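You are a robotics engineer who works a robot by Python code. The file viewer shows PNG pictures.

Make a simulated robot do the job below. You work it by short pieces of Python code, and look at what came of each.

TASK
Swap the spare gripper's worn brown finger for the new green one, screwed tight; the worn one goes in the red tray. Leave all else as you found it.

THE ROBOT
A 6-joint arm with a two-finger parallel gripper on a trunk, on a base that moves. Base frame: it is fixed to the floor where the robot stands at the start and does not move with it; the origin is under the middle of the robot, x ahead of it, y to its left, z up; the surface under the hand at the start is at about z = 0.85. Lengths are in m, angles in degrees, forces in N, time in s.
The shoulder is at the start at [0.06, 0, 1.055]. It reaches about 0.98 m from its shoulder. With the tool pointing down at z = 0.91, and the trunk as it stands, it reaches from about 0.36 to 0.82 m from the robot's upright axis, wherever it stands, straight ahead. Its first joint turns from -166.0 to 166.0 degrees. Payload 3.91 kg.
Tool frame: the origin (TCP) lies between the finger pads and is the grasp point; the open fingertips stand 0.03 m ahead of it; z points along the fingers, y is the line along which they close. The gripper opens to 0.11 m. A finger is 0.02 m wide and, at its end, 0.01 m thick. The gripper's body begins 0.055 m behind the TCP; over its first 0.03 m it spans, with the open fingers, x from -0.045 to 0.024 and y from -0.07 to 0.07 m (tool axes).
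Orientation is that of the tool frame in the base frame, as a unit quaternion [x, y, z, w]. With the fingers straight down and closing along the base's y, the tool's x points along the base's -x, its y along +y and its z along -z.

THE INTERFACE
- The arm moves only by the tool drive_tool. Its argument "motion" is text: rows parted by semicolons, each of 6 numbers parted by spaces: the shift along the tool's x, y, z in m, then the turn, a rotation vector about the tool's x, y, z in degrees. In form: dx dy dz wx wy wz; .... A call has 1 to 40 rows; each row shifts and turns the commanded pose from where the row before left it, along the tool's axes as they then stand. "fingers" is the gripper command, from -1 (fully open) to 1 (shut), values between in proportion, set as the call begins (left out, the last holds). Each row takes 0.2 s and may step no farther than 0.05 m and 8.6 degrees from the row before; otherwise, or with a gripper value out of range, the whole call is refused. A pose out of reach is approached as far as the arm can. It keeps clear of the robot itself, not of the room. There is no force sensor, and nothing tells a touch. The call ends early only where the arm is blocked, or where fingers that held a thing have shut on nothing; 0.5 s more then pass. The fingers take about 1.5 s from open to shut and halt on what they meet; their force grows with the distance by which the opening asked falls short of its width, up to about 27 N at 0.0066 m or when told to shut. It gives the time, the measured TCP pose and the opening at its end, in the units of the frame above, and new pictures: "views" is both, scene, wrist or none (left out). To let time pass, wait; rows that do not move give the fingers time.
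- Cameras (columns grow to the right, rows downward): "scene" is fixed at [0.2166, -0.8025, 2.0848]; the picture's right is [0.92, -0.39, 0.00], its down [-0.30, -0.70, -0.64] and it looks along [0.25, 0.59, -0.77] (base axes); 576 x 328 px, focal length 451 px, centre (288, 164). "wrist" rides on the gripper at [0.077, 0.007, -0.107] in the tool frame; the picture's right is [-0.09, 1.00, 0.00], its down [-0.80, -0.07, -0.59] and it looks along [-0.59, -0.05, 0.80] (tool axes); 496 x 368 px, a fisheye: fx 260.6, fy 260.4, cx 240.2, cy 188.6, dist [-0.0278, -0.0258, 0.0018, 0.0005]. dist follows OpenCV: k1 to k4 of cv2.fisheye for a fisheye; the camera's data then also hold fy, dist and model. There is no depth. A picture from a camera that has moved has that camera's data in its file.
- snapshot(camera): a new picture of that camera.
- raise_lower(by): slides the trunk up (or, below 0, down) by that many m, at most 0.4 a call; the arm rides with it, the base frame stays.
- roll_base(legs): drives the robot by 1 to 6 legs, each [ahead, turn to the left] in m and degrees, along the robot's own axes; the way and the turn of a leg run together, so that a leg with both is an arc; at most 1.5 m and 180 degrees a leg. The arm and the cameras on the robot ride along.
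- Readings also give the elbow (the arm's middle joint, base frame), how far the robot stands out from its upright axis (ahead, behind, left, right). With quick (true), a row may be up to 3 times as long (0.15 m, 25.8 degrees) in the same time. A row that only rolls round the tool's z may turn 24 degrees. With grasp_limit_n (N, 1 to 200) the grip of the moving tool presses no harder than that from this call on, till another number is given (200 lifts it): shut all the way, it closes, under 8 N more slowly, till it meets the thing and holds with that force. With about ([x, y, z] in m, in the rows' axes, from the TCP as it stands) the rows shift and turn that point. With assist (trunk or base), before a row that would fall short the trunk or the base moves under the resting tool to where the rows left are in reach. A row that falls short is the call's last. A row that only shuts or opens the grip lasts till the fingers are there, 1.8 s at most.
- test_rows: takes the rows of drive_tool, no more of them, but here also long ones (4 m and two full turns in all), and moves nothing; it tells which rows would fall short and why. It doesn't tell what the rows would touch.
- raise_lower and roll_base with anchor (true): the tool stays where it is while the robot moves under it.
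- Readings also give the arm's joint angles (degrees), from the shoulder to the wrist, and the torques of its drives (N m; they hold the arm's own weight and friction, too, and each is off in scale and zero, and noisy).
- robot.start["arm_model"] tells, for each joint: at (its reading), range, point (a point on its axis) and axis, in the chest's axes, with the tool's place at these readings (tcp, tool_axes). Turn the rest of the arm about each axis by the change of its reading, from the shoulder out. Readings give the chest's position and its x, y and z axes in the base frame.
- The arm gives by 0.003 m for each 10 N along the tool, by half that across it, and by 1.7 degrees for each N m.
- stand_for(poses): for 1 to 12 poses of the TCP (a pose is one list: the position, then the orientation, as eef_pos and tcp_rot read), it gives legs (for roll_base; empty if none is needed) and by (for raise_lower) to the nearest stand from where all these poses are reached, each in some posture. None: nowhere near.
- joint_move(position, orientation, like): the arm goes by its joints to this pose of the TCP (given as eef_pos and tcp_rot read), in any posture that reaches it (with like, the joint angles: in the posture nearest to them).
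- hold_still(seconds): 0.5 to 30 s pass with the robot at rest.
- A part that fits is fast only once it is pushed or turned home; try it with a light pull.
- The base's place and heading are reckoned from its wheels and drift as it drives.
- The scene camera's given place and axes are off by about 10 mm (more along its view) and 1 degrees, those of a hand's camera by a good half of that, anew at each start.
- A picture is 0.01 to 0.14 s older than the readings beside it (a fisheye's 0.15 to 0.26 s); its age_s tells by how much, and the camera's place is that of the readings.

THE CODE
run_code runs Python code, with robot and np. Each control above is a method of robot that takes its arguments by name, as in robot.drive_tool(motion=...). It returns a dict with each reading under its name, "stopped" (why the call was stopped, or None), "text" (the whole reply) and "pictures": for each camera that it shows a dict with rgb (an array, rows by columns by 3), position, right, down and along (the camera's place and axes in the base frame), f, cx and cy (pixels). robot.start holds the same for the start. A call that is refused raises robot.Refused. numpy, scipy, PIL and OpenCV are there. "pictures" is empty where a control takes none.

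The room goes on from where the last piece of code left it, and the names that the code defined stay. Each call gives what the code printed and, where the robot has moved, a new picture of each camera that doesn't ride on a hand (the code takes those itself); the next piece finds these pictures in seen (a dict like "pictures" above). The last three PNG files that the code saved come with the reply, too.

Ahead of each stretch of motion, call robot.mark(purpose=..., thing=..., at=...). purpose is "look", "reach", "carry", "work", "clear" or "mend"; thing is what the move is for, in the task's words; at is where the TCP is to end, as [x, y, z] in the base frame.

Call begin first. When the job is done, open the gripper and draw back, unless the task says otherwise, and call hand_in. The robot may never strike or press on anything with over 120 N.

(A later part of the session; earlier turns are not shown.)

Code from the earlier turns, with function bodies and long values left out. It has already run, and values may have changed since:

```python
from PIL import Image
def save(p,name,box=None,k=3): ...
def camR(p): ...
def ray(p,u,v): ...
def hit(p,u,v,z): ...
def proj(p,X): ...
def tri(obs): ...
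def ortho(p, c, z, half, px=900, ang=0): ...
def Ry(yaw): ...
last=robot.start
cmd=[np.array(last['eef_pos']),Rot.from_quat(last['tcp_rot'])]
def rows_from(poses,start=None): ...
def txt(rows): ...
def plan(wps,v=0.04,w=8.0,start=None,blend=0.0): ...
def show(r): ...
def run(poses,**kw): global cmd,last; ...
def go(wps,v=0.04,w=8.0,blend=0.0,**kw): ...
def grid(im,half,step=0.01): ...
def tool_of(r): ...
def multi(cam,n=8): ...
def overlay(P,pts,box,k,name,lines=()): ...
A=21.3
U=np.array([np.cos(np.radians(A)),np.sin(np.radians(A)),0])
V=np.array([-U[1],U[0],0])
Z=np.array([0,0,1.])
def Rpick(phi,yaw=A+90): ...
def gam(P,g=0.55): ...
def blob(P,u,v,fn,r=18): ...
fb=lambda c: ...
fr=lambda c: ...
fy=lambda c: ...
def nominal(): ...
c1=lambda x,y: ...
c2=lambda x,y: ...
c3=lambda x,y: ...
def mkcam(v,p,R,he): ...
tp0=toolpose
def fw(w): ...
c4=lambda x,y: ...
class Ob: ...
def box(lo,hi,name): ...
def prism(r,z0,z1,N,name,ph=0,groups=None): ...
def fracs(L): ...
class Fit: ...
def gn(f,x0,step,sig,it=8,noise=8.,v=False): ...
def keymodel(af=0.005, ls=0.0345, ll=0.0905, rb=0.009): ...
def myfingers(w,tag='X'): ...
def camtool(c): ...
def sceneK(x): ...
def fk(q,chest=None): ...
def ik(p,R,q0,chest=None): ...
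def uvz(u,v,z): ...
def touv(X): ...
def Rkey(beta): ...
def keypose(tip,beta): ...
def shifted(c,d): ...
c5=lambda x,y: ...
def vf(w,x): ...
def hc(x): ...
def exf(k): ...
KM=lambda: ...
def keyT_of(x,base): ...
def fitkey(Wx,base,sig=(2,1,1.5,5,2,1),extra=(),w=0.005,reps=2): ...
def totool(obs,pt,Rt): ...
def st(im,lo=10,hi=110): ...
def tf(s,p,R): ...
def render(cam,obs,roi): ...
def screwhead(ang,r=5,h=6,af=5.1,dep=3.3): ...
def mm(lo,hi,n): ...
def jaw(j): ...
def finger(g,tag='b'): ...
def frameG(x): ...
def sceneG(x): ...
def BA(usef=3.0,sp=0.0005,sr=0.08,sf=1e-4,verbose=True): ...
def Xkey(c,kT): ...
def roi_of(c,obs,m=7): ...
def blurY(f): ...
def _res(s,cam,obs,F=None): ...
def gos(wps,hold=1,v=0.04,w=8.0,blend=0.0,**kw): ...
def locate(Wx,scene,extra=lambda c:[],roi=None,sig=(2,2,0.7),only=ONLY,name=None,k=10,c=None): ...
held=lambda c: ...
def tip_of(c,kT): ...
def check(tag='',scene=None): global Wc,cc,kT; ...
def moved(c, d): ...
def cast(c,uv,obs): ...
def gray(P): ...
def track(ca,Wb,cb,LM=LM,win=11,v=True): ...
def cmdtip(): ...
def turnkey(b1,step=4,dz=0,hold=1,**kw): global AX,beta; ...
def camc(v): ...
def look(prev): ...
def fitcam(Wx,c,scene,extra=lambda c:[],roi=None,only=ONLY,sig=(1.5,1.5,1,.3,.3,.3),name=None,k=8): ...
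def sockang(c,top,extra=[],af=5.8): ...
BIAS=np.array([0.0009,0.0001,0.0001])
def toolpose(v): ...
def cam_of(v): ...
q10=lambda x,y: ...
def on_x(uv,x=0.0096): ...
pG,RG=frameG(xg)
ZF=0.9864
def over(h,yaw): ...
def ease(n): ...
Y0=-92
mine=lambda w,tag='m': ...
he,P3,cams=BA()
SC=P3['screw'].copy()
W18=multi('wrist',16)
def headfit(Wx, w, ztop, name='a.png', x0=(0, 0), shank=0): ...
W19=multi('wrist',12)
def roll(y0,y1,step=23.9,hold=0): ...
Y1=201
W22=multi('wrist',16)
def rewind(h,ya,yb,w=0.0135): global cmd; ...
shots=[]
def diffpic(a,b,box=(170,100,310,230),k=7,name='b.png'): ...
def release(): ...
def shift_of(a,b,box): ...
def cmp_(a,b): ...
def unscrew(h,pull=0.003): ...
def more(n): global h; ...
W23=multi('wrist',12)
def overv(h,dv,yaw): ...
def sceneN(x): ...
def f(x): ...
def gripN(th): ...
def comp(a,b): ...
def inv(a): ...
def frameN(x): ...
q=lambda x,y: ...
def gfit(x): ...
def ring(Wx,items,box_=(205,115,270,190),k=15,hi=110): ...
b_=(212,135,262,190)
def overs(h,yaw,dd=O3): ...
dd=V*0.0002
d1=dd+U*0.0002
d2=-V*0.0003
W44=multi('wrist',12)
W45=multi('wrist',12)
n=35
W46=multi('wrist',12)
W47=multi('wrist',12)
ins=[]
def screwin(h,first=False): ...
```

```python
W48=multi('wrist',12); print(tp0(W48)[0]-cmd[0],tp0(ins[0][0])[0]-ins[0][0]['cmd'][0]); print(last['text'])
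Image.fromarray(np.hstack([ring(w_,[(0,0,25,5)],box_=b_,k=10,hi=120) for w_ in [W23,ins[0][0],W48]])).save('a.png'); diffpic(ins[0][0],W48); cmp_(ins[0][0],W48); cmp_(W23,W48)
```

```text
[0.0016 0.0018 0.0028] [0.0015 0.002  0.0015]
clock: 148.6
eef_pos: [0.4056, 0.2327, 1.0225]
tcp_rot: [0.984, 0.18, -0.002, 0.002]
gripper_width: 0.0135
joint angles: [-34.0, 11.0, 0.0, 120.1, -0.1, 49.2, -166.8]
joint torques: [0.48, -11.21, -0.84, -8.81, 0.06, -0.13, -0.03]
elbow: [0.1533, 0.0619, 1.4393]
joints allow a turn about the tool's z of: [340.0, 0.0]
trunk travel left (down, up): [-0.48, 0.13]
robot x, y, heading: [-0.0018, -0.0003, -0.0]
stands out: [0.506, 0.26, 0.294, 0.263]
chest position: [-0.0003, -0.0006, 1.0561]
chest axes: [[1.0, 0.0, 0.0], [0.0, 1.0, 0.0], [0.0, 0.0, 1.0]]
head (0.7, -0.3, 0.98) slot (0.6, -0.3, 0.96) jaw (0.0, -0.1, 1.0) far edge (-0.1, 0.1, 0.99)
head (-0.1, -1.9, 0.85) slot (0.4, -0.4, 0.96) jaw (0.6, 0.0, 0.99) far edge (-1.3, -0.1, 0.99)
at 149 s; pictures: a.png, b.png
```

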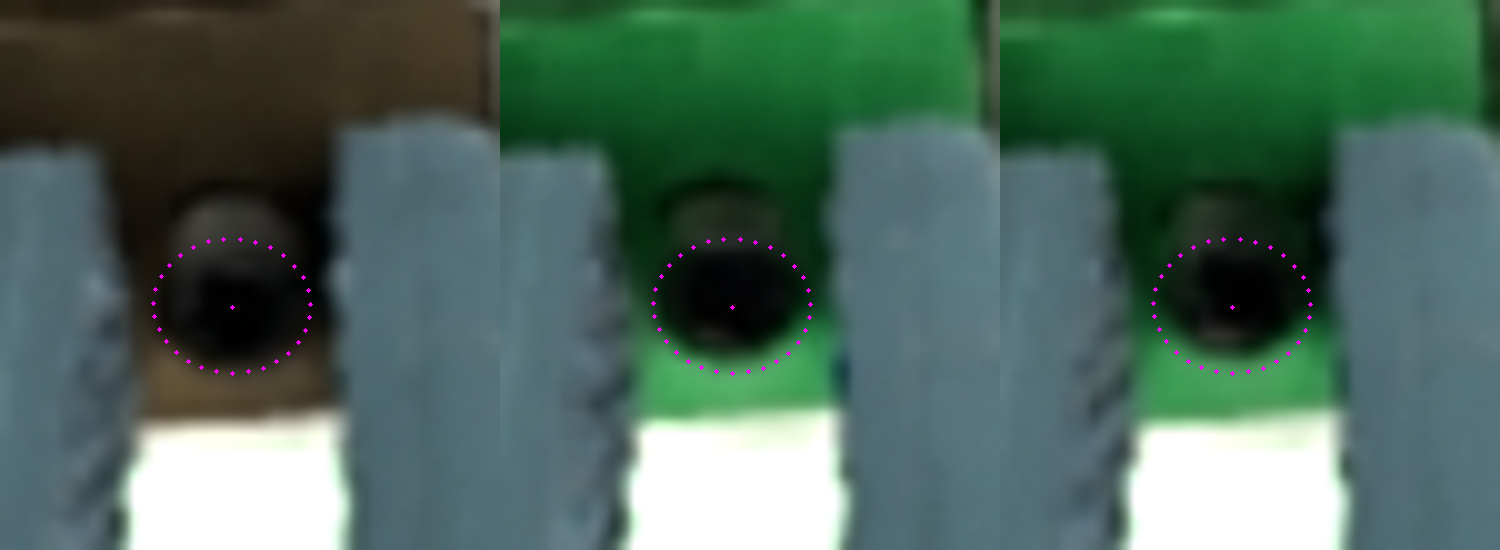

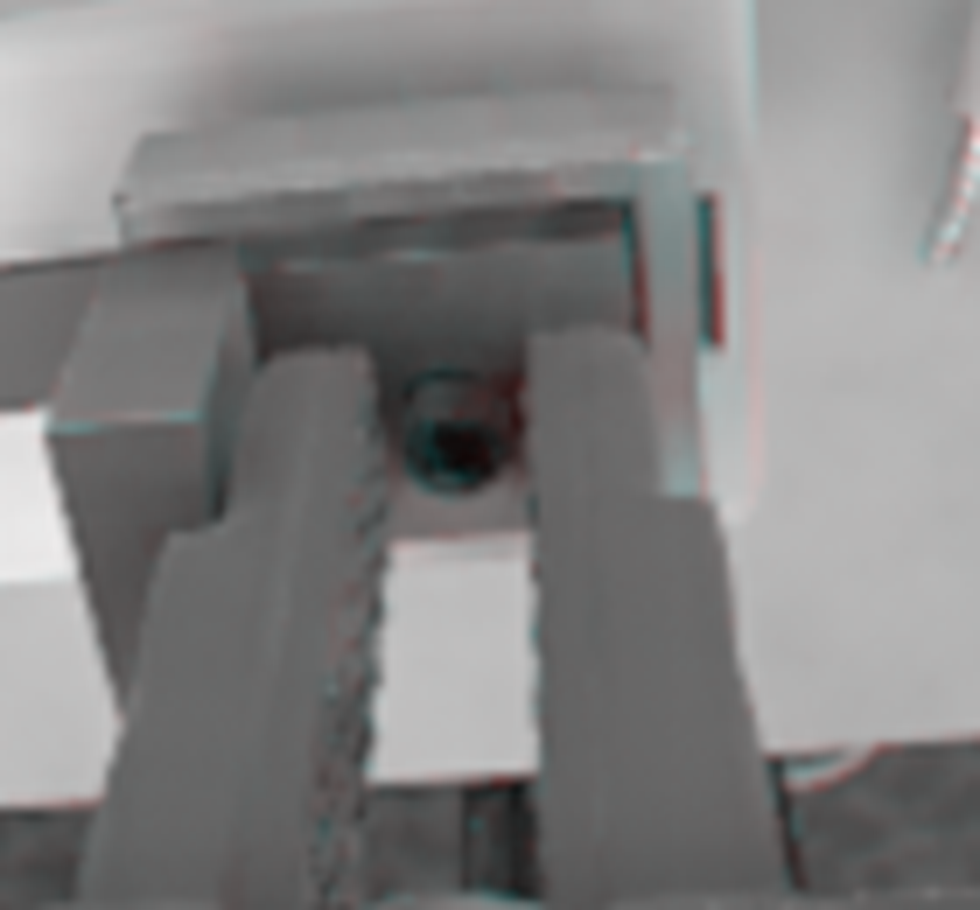

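```python
def zerr(Wx): return (tp0(Wx)[0][2]+Wx['tool'][0][2])/2-Wx['cmd'][0][2]
cmd[0]=cmd[0]+Z*0.0026
def stroke(h):
    run([over(h,Y1)],fingers=1)
    if not 0.007<last['gripper_width']<0.0105: print('no grip'); return None
    b=multi('wrist',8); run(roll(Y1,Y0)); ins.append((Wa,b,multi('wrist',12))); return last['joint torques'][6]
def screwin(h):
    global Wa
    run([tuple(cmd)],fingers=fw(0.0138)); e=zerr(multi('wrist',1)); print('z err',round(e*1e3,1)); cmd[0]=cmd[0]+Z*0.7*e
    up=over(0.0315,Y0); n=13
    run([over(0.017,Y0),up]+[(up[0],Ry(Y0+(Y1-Y0)*i/n)) for i in range(1,n+1)]+[over(0.029,Y1),over(0.017,Y1),over(h+0.004,Y1),over(h,Y1)])
    Wa=multi('wrist',8); print('z err',round(zerr(Wa)*1e3,1),last['chest position'])
    if last['stopped'] or last['joint torques'][1]>-9.8 or abs(zerr(Wa))>0.0025: print('unexpected'); return None
    return stroke(h)
run([over(0.0036,Y1)]); Wa=multi('wrist',8); print(zerr(Wa))
t=stroke(0.0036)
if t is not None and t<0.1: t=screwin(0.0028)
Image.fromarray(np.hstack([ring(w_,[(0,0,25,5)],box_=b_,k=9,hi=150) for w_ in [s[2] for s in ins]])).save('a.png'); diffpic(W19,ins[-1][2])
for s in ins: cmp_(W23,s[0])
```

```text
t 149.1 pos [0.4063, 0.2321, 1.0188] ypr [-159.27   -0.27    0.18] w 0.0135 stop None 
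  err mm [ 2.   0.3 -1.2] deg [-0.27  0.18 -0.27] q [-34.0, 11.2, 0.0, 120.2, -0.1, 48.8, -166.8] tq [0.67, -11.72, -1.12, -8.59, 0.04, -0.14, -0.01]
-0.0013222844816125345
t 150.1 pos [0.4063, 0.2322, 1.0187] ypr [-159.27   -0.27    0.18] w 0.0091 stop None 
  err mm [ 2.   0.4 -1.3] deg [-0.27  0.18 -0.27] q [-34.0, 11.2, 0.0, 120.2, -0.1, 48.8, -166.8] tq [0.91, -11.28, -0.88, -9.18, 0.03, 0.1, -0.07]
t 153.2 pos [0.4049, 0.2325, 1.0176] ypr [-92.19   0.08   0.08] w 0.0087 stop None 
  err mm [ 0.6  0.7 -2.4] deg [ 0.08 -0.08 -0.19] q [-33.9, 11.1, 0.0, 120.5, 0.2, 48.3, 126.0] tq [1.44, -12.95, -0.81, -8.77, -0.12, 0.24, -0.02]
t 153.8 pos [0.4056, 0.2324, 1.0193] ypr [-92.27   0.16  -0.  ] w 0.0137 stop None 
  err mm [ 1.3  0.6 -0.7] deg [ 0.16 -0.   -0.27] q [-33.9, 11.0, 0.0, 120.4, 0.2, 48.5, 126.1] tq [0.24, -11.09, -0.7, -9.4, 0.04, 0.06, -0.05]
z err -0.7
t 158.1 pos [0.4054, 0.2333, 1.02] ypr [-159.13   -0.13    0.09] w 0.0137 stop None 
  err mm [1.1 1.5 0.8] deg [-0.13  0.09 -0.13] q [-33.9, 11.2, 0.0, 120.2, 0.0, 48.8, -167.0] tq [0.26, -11.17, -0.67, -8.63, 0.12, -0.09, -0.05]
z err 0.4 [-0.0002, -0.0005, 1.0561]
t 158.9 pos [0.4052, 0.2338, 1.0196] ypr [-159.13   -0.25    0.07] w 0.0086 stop None 
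  err mm [0.9 2.  0.4] deg [-0.15  0.2  -0.13] q [-33.9, 11.2, 0.0, 120.2, 0.1, 48.7, -167.1] tq [1.91, -11.41, -0.46, -8.79, -0.19, 0.14, -0.04]
t 162.0 pos [0.4045, 0.2326, 1.0188] ypr [-92.11   0.24  -0.09] w 0.0086 stop None 
  err mm [ 0.2  0.8 -0.4] deg [ 0.24  0.08 -0.11] q [-33.8, 11.1, 0.0, 120.5, 0.4, 48.3, 125.7] tq [1.1, -12.73, -0.8, -9.0, -0.25, 0.12, -0.05]
head (-0.7, -1.5, 0.85) slot (-0.2, 0.0, 0.98) jaw (0.6, 0.0, 0.99) far edge (-1.4, -0.4, 0.98)
head (0.0, 0.0, 0.94) slot (0.5, 0.7, 0.95) jaw (0.0, 1.3, 0.98) far edge (-1.2, 1.7, 0.99)
head (-1.1, 1.3, 0.85) slot (0.0, 2.9, 0.99) jaw (-1.1, 2.9, 0.97) far edge (2.1, 3.3, 0.99)
at 162 s; pictures: scene, a.png, b.png
```

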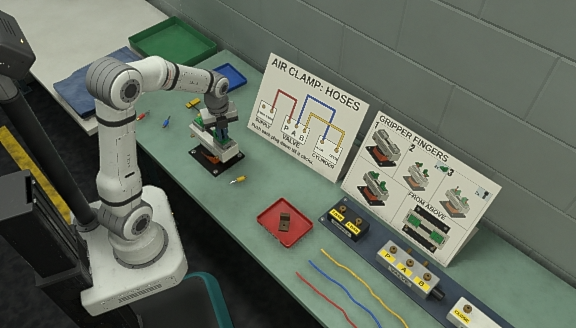

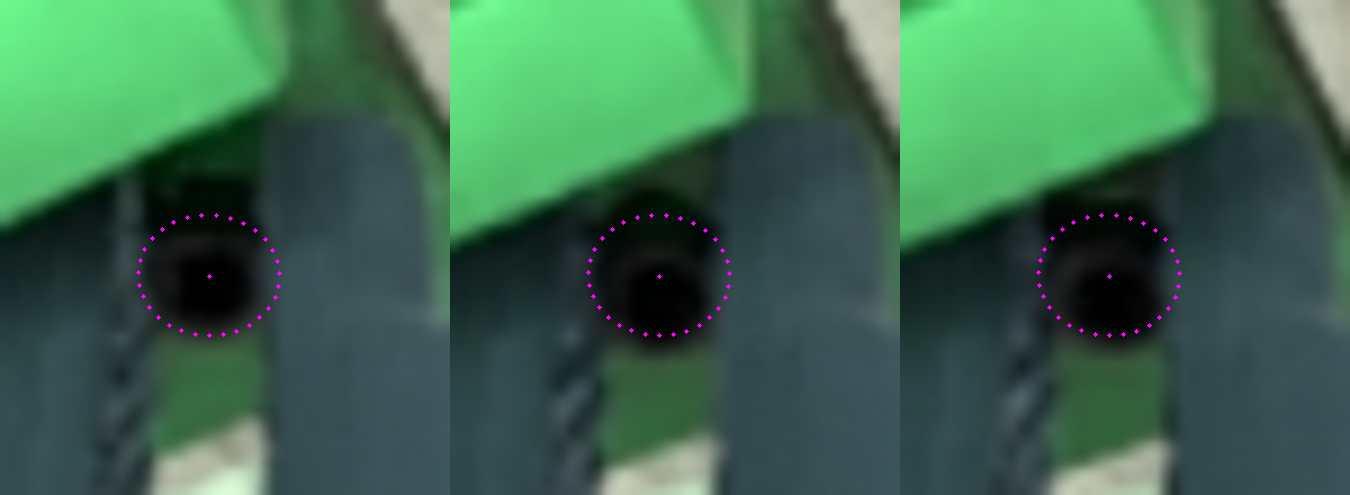

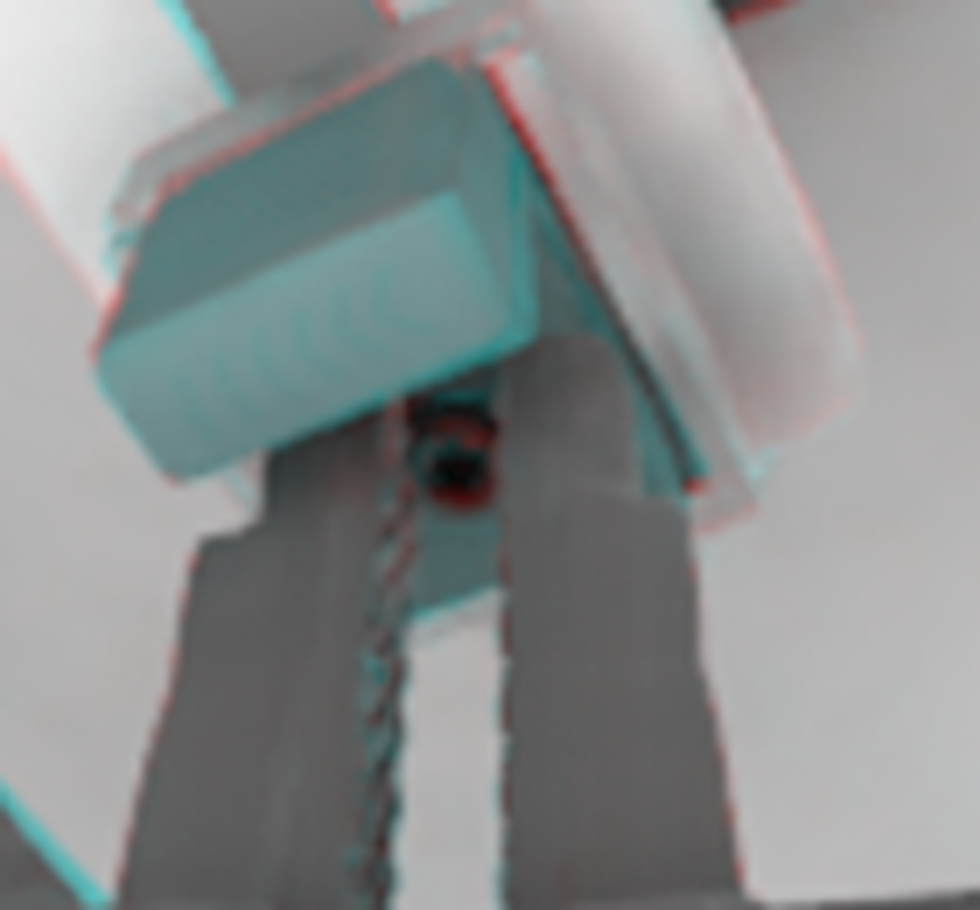

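```python
def topview(Wx,z,half=0.04,px=600,g=0.6,c=None): return grid(ortho(gam(c or cam_of(Wx),g),pG+V*0.007,ZF+z,half,px,A-0.23),half)
Image.fromarray(np.vstack([np.hstack([topview(w_,0.026) for w_ in (W46,ins[0][2],ins[-1][2])]),np.hstack([topview(w_,0.0) for w_ in (W45,ins[1][0],ins[-1][0])])])).save('a.png')
Image.fromarray(np.hstack([ring(w_,[(0,0,25,5)],box_=b_,k=10,hi=120) for w_ in [s[0] for s in ins]])).save('b.png')
for s in ins: print((tp0(s[0])[0]-s[0]['cmd'][0])*1e3)
for s in shots: print((tp0(s[0])[0]-s[0]['cmd'][0])*1e3)
```

```text
[1.5172 2.0252 1.496 ]
[ 2.9328  1.2768 -1.4446]
[ 3.6341  0.2244 -0.0752]
[ 1.292   0.8975 -0.0024]
[2.1697 0.0803 0.1394]
[1.5479 1.1574 0.1741]
[1.8831 1.0485 1.0404]
[2.2364 0.511  0.1868]
at 162 s; pictures: a.png, b.png
```

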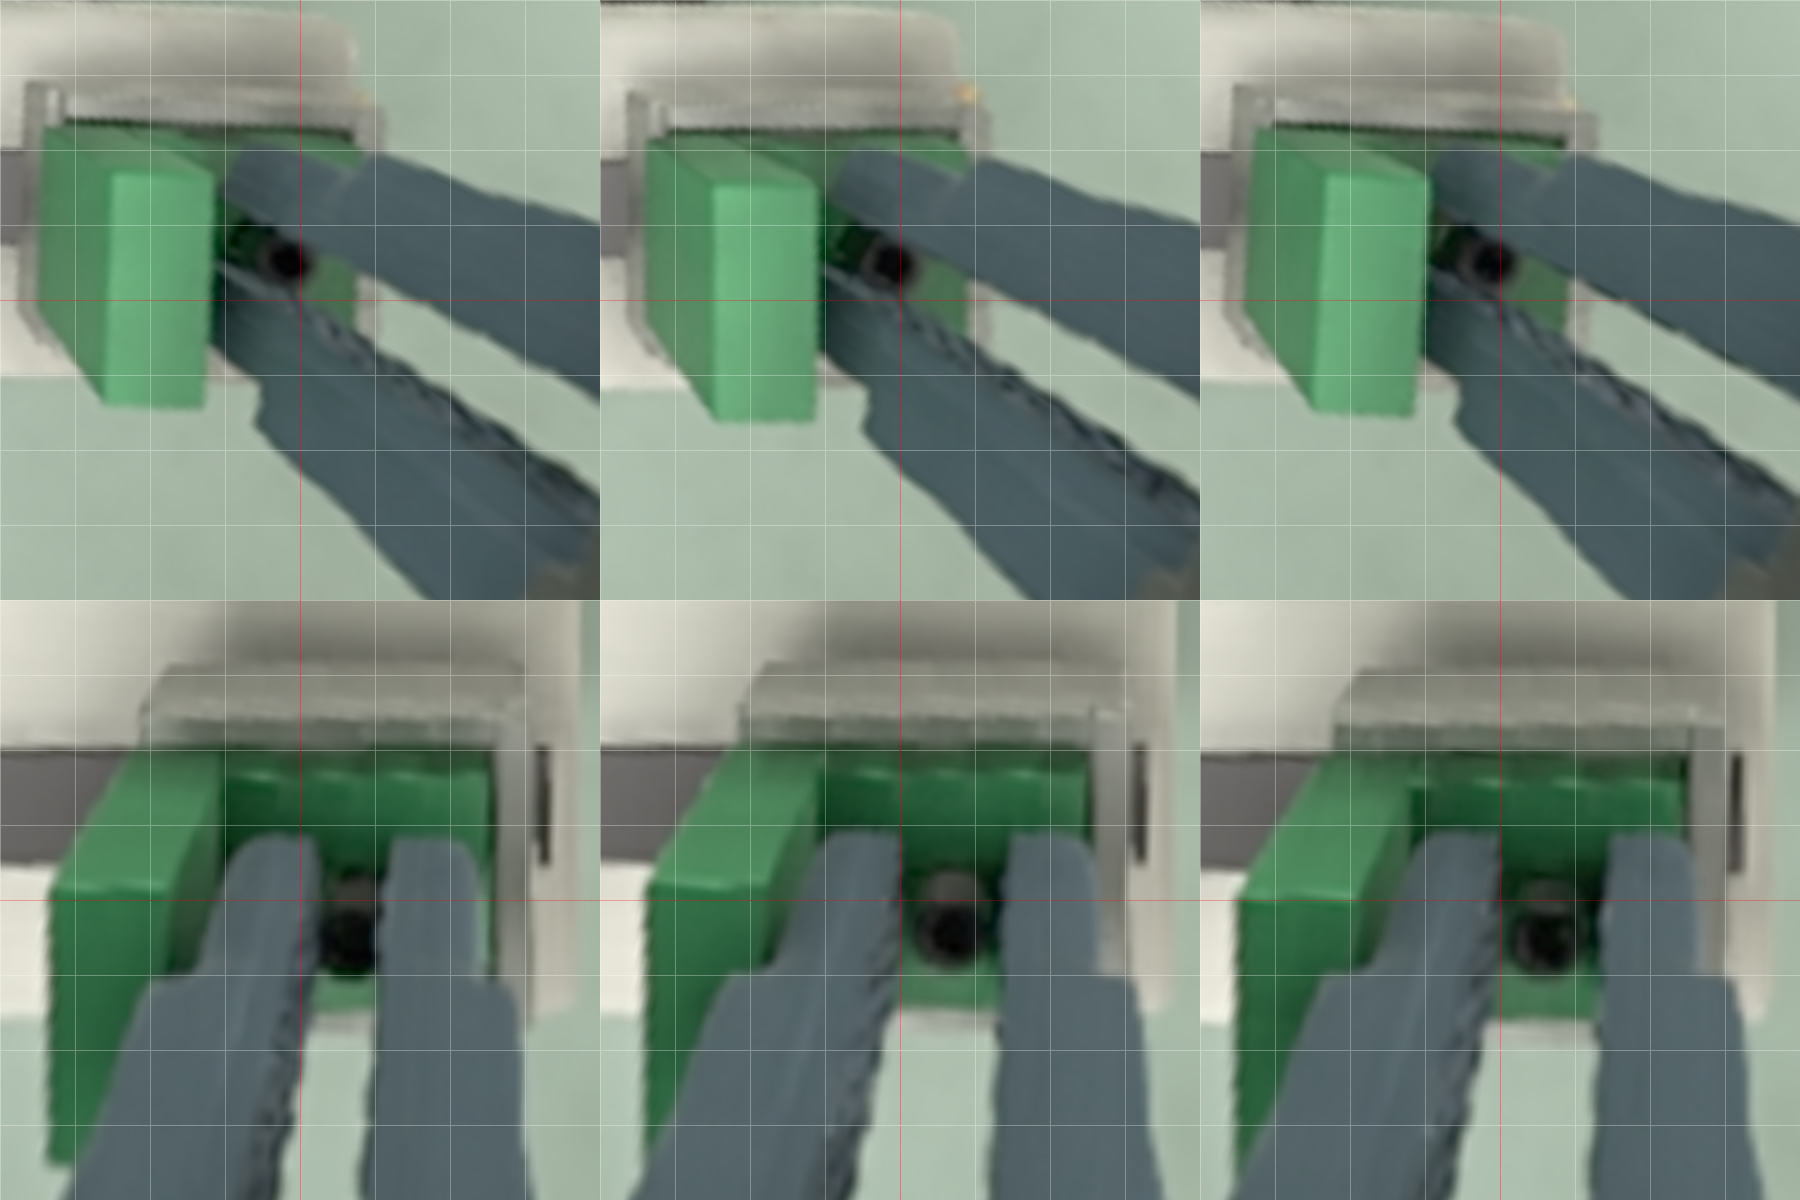

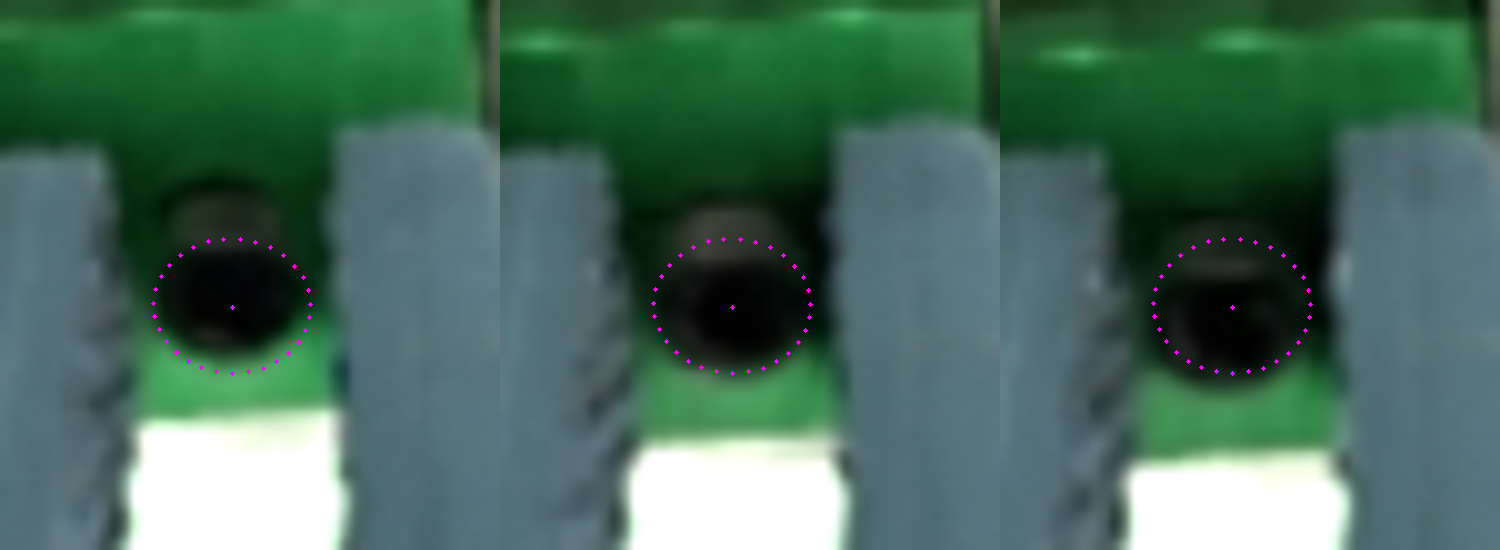

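```python
cmd[0]=cmd[0]+uvz(0.0008,0.0003,0); BIAS2=BIAS.copy()
t=screwin(0.0024)
Image.fromarray(np.hstack([topview(ins[-1][0],0),topview(ins[-1][2],0.026)])).save('a.png')
Image.fromarray(np.hstack([ring(w_,[(0,0,25,5)],box_=b_,k=9,hi=120) for w_ in [W22,ins[-1][0],W19,ins[-1][2]]])).save('b.png'); cmp_(W22,ins[-1][0]); cmp_(W23,ins[-1][0])
```

```text
t 162.7 pos [0.4059, 0.2326, 1.0186] ypr [-92.11  -0.17  -0.32] w 0.0137 stop None 
  err mm [ 1.   0.3 -0.6] deg [-0.16  0.33 -0.11] q [-33.9, 11.2, 0.0, 120.3, 0.0, 48.9, 126.0] tq [0.42, -11.43, -0.63, -8.89, 0.04, 0.01, -0.03]
z err -0.3
t 166.8 pos [0.4052, 0.2326, 1.0201] ypr [-159.13   -0.13    0.09] w 0.0137 stop None 
  err mm [0.9 0.8 1.3] deg [-0.13  0.09 -0.13] q [-33.9, 11.0, 0.0, 120.5, -0.1, 48.6, -166.9] tq [0.92, -11.88, -0.72, -8.52, 0.07, -0.14, -0.04]
z err 0.6 [-0.0002, -0.0006, 1.0561]
t 167.6 pos [0.4049, 0.232, 1.0192] ypr [-159.13    0.      0.  ] w 0.0088 stop None 
  err mm [0.6 0.2 0.4] deg [-0.   -0.   -0.13] q [-34.0, 11.0, 0.0, 120.5, 0.0, 48.5, -166.9] tq [1.43, -11.6, -0.51, -7.58, -0.15, 0.28, -0.07]
t 170.6 pos [0.4044, 0.2326, 1.0186] ypr [-92.11   0.     0.16] w 0.0087 stop None 
  err mm [ 0.1  0.8 -0.2] deg [-0.   -0.16 -0.11] q [-34.0, 11.0, 0.0, 120.6, -0.1, 48.3, 126.1] tq [0.29, -12.42, -0.52, -7.96, 0.02, 0.52, -0.02]
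head (-0.3, -1.6, 0.92) slot (-0.7, -1.9, 0.97) jaw (0.3, -1.5, 0.99) far edge (-0.5, -1.8, 0.98)
head (-0.6, -2.0, 0.86) slot (-0.3, 0.7, 0.98) jaw (-1.0, 0.7, 0.98) far edge (-0.6, 1.3, 0.97)
at 171 s; pictures: scene, a.png, b.png
```

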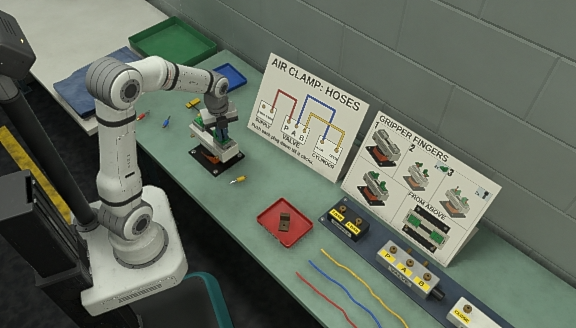

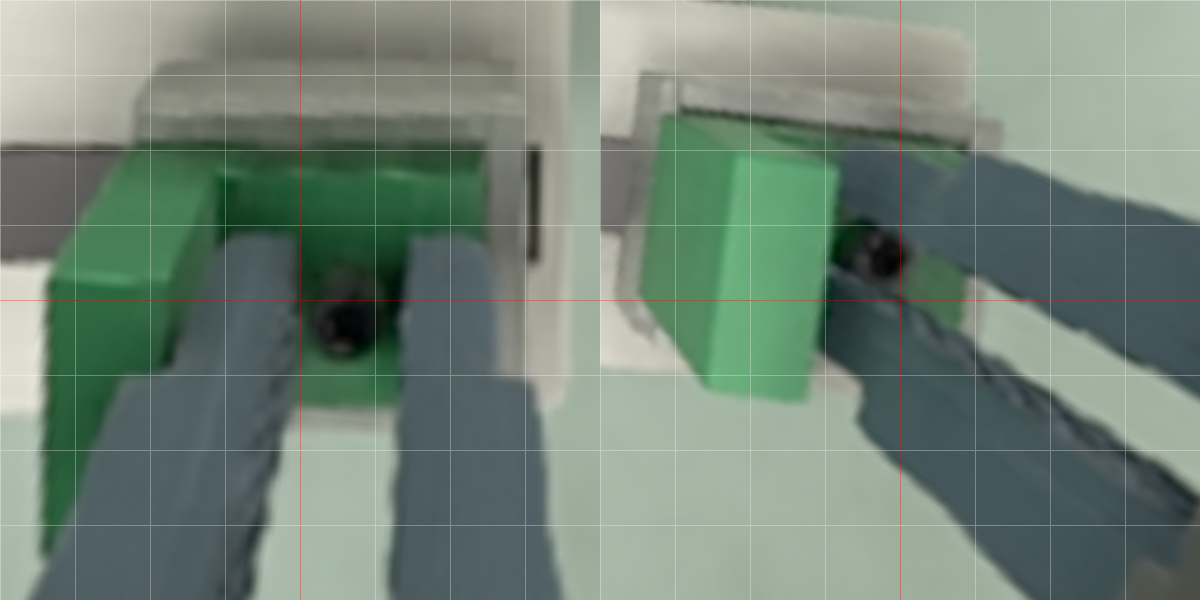

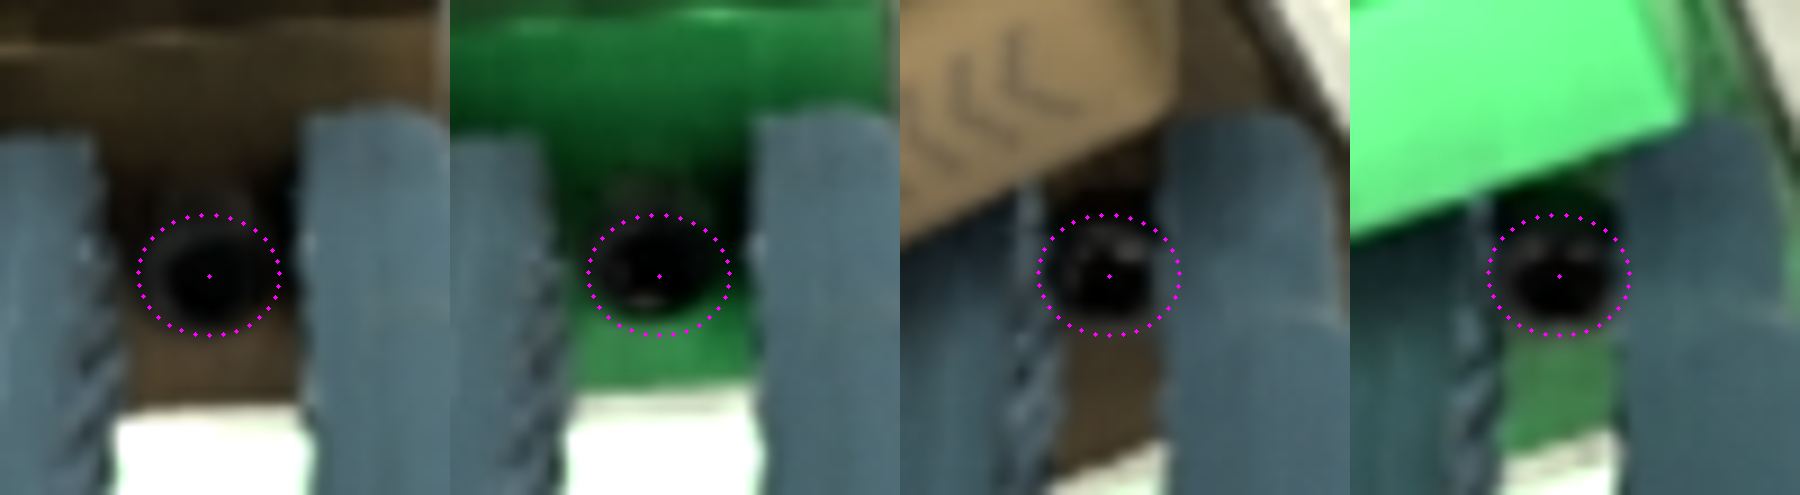

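```python
def stroke(h):
    global yend
    run([over(h,Y1)],fingers=1)
    if not 0.007<last['gripper_width']<0.0105: print('no grip'); return None
    pics=[Wa,multi('wrist',12)]; y=Y1
    for yend in (111,21):
        run(roll(y,yend,18,0)); y=yend; pics.append(multi('wrist',12))
        if last['joint torques'][6]>0.09: break
    ins.append(pics); return last['joint torques'][6]
t=screwin(0.0017)
Image.fromarray(np.hstack([ring(w_,[(0,0,25,5)],box_=b_,k=9,hi=80) for w_ in ins[-1]])).save('b.png'); cmp_(W22,ins[-1][0])
Image.fromarray(np.hstack([topview(ins[-1][0],0),topview(ins[-1][-1],0)])).save('a.png')
```

```text
t 171.6 pos [0.4036, 0.2309, 1.0191] ypr [-92.11   0.08   0.08] w 0.0136 stop None 
  err mm [-0.7 -0.9  0.3] deg [ 0.08 -0.08 -0.11] q [-34.0, 10.9, 0.0, 120.7, -0.1, 48.3, 126.2] tq [0.7, -11.23, -0.86, -9.14, 0.1, -0.12, -0.09]
z err -0.3
t 175.7 pos [0.4043, 0.2316, 1.0177] ypr [-159.02    0.11    0.02] w 0.0136 stop None 
  err mm [ 0.  -0.2 -0.4] deg [ 0.02 -0.11 -0.02] q [-33.9, 11.0, 0.0, 120.6, -0.1, 48.4, -167.1] tq [1.19, -11.88, -0.78, -8.51, 0.06, -0.11, -0.05]
z err -0.4 [-0.0003, -0.0006, 1.0561]
t 176.5 pos [0.4052, 0.2318, 1.0189] ypr [-159.02    0.11    0.02] w 0.0089 stop None 
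  err mm [0.9 0.  0.8] deg [ 0.02 -0.11 -0.02] q [-34.0, 11.0, 0.0, 120.7, 0.0, 48.3, -167.1] tq [1.36, -11.64, -0.57, -8.7, -0.18, 0.06, 0.0]
t 177.9 pos [0.4037, 0.232, 1.018] ypr [111.1   -0.57  -0.02] w 0.0089 stop None 
  err mm [-0.6  0.2 -0.1] deg [0.54 0.18 0.1 ] q [-33.8, 11.0, 0.0, 120.6, 0.6, 48.1, -77.7] tq [2.67, -11.24, -0.9, -7.58, -0.76, 0.75, -0.07]
t 179.4 pos [0.4066, 0.2334, 1.0177] ypr [20.87  0.    0.  ] w 0.0089 stop None 
  err mm [ 2.3  1.6 -0.4] deg [ 0.    0.   -0.13] q [-33.9, 11.1, 0.0, 120.4, 0.1, 48.4, 12.9] tq [1.22, -10.93, -0.45, -6.73, -0.1, 1.13, -0.01]
head (-1.5, -1.9, 0.89) slot (-0.8, -1.6, 0.97) jaw (0.1, -1.3, 0.99) far edge (-1.4, -1.4, 0.99)
at 179 s; pictures: scene, b.png, a.png
```

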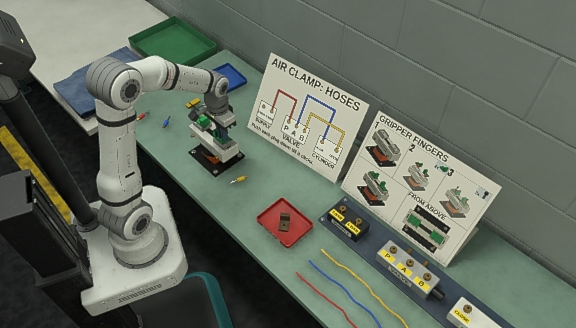

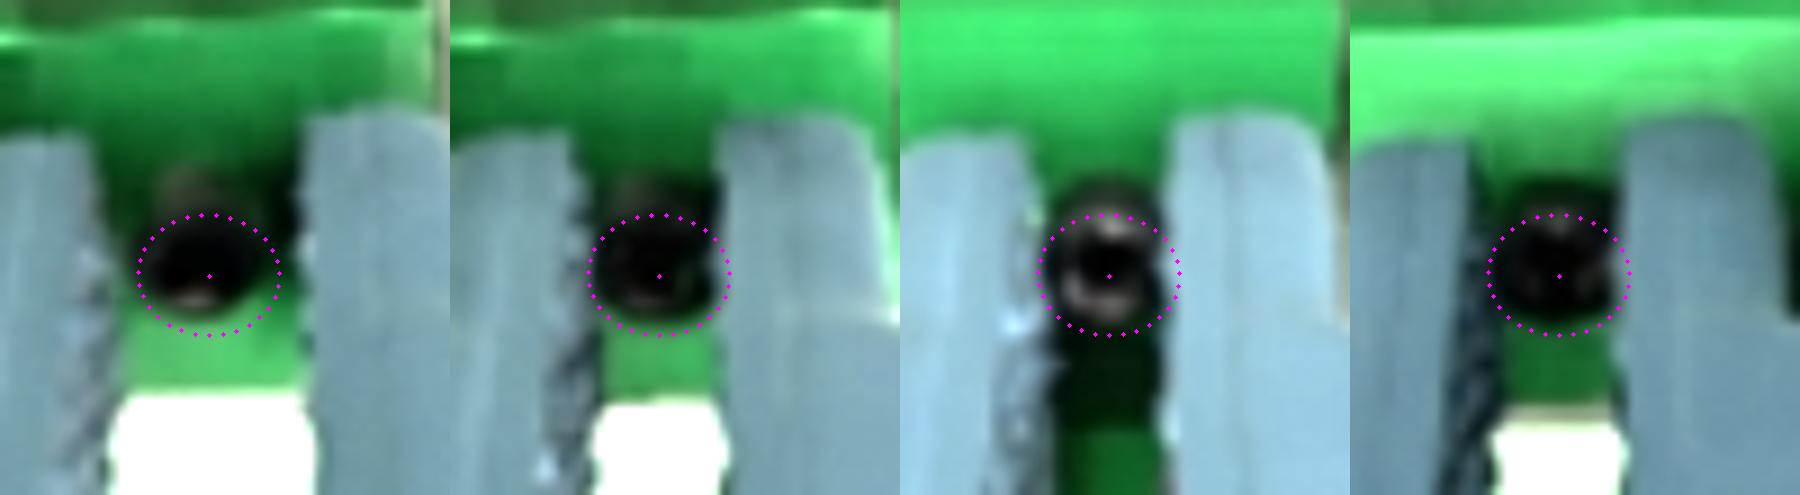

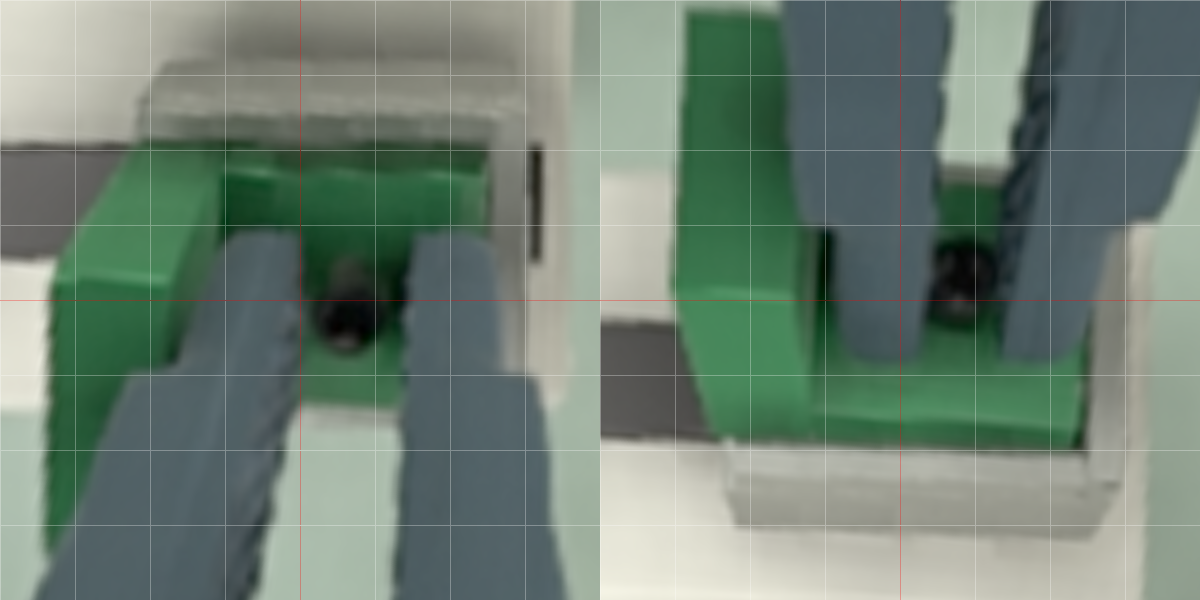

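```python
ys=21-np.cumsum([18,22,22,14,7,4,2,1.5]); run([(cmd[0].copy(),Ry(y)) for y in ys]); yend=ys[-1]
W49=multi('wrist',30)
Image.fromarray(np.hstack([ring(w_,[],box_=(222,150,250,178),k=16,hi=60) for w_ in ins[-1][1:]+[W49]])).save('b.png')
Image.fromarray(np.hstack([topview(W19,0.006),topview(W49,0.006)])).save('a.png')
```

```text
t 181.4 pos [0.4057, 0.2321, 1.0179] ypr [-69.48   0.07   0.09] w 0.0088 stop None 
  err mm [ 1.4  0.3 -0.2] deg [ 0.09 -0.07  0.02] q [-33.8, 11.0, 0.0, 120.7, 0.1, 48.2, 103.2] tq [0.69, -10.8, -0.73, -7.67, 0.18, 0.68, -0.02]
at 181 s; pictures: scene, b.png, a.png
```

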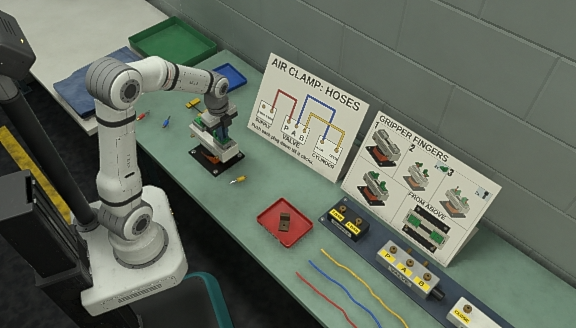

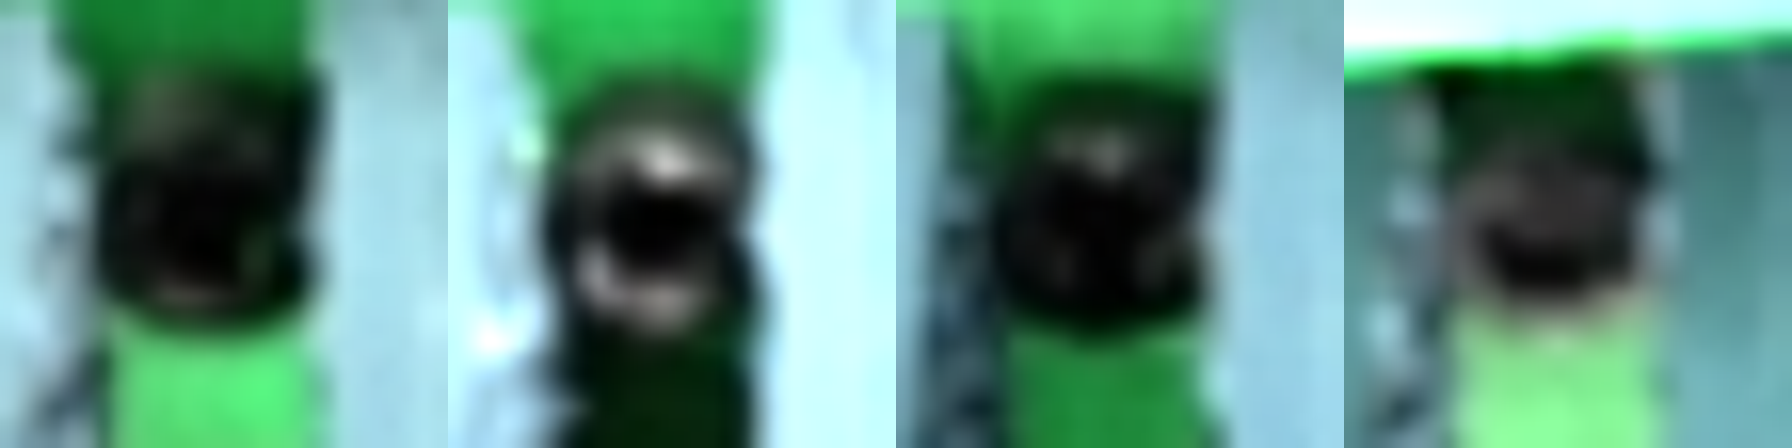

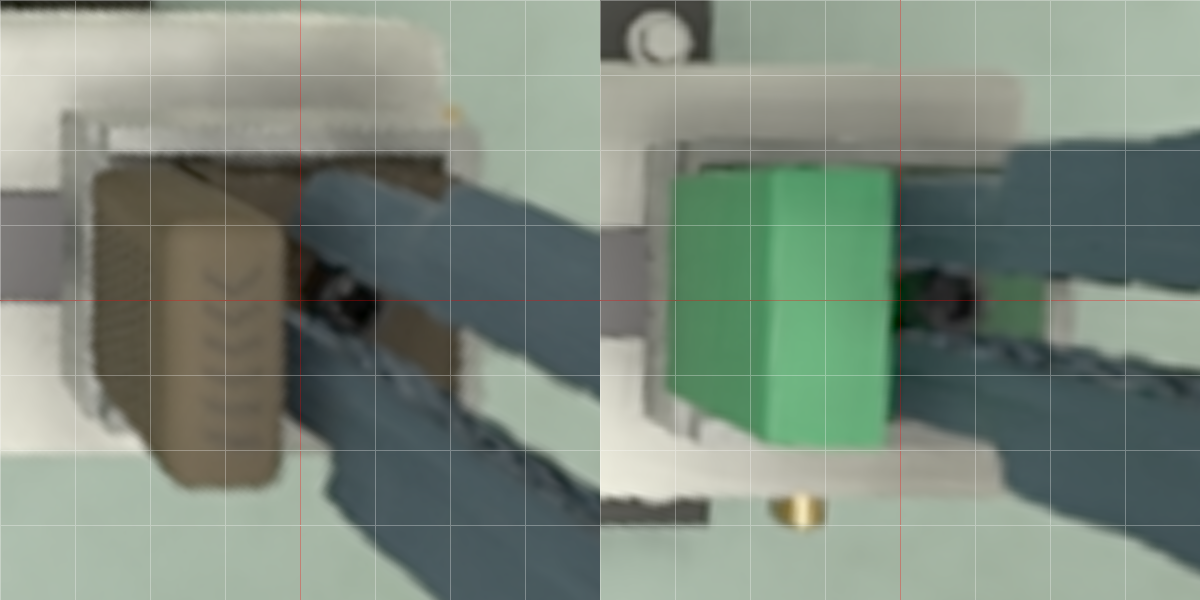

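```python
run([(cmd[0].copy(),Ry(y)) for y in (-82,-90,-92)]); W50=multi('wrist',16)
run([tuple(cmd)]*2,fingers=fw(0.016)); W51=multi('wrist',30)
Image.fromarray(np.hstack([ring(w_,[(0,0,25,5)],box_=b_,k=16,hi=100) for w_ in (W18,W51)])).save('a.png'); diffpic(W18,W51,(160,60,320,220),6)
LM3=[pG+RG.apply(np.array(a)*1e-3) for a in ([20,30,-6],[21,31,-22],[9,32,-24],[-9,34,-24],[9,88,-24],[0,125,6],[16,93,26],[-16,93,26],[16,106,26],[34,-28,-24],[-35,40,-24],[-21,-22,-4])]+[P3['cP'],P3['cA'],P3['c6bar'],hit(cams['17'],697/2.5,192/2.5,0.858)]
c18=track(cams['17'],W18,cam_of(W18),LM3); c51=track(c18,W51,cam_of(W51),LM3)
print('expected shift of an unchanged head',proj(c51,SC)-proj(c18,SC),'seen',shift_of(W18,W51,(228,154,244,175)),shift_of(W18,W51,(230,160,242,171)))
c19=track(c18,W19,cam_of(W19),LM3); c50=track(c19,W50,cam_of(W50),LM3)
print('expected',proj(c50,SC)-proj(c19,SC),'seen',shift_of(W19,W50,(230,154,240,175)))
```

```text
t 182.2 pos [0.4052, 0.232, 1.0178] ypr [-92.11   0.01   0.32] w 0.0088 stop None 
  err mm [ 0.9  0.2 -0.3] deg [-0.01 -0.32 -0.11] q [-33.9, 10.9, 0.0, 120.7, -0.1, 48.2, 126.1] tq [0.79, -11.79, -1.05, -7.74, 0.22, 0.75, -0.08]
t 183.0 pos [0.4026, 0.231, 1.0194] ypr [-92.27  -0.08   0.24] w 0.0158 stop None 
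  err mm [-1.7 -0.8  1.3] deg [-0.09 -0.24 -0.27] q [-34.0, 10.7, 0.0, 120.9, -0.1, 48.2, 126.2] tq [0.75, -11.01, -0.72, -9.23, 0.13, -0.05, -0.09]
track [ 0.35  0.3  -0.27 -0.05  0.05  0.12] [ 0.9  0.5  0.8  0.8  0.2  1.3  6.9 14.4  8.8  1.7  0.   0.1  0.3  0.2]
track [-0.27 -0.85 -0.23 -0.06 -0.01  0.02] [ 0.9  0.2  0.1  0.1  0.1  0.   0.3 33.7  5.1  1.2  0.   0.   0.1  0.2]
expected shift of an unchanged head [ 1.2113 -2.8919] seen (1.4, -2.0, 0.86) (1.5, -1.9, 0.78)
track [ 0.56  0.37 -0.56 -0.14 -0.02  0.14] [0.4 0.2 0.1 0.2 0.1 0.1 0.2 0.4 0.8 7.3 0.  0.  0.1 0.1]
track [-0.19 -0.37 -0.57 -0.21  0.03  1.86] [0.6 0.1 0.1 0.5 0.3 0.2 0.2 1.6 0.4 1.1 0.1 0.  0.1 0.2]
expected [-0.0617 -1.6159] seen (0.5, -0.9, 0.78)
at 183 s; pictures: scene, a.png, b.png
```

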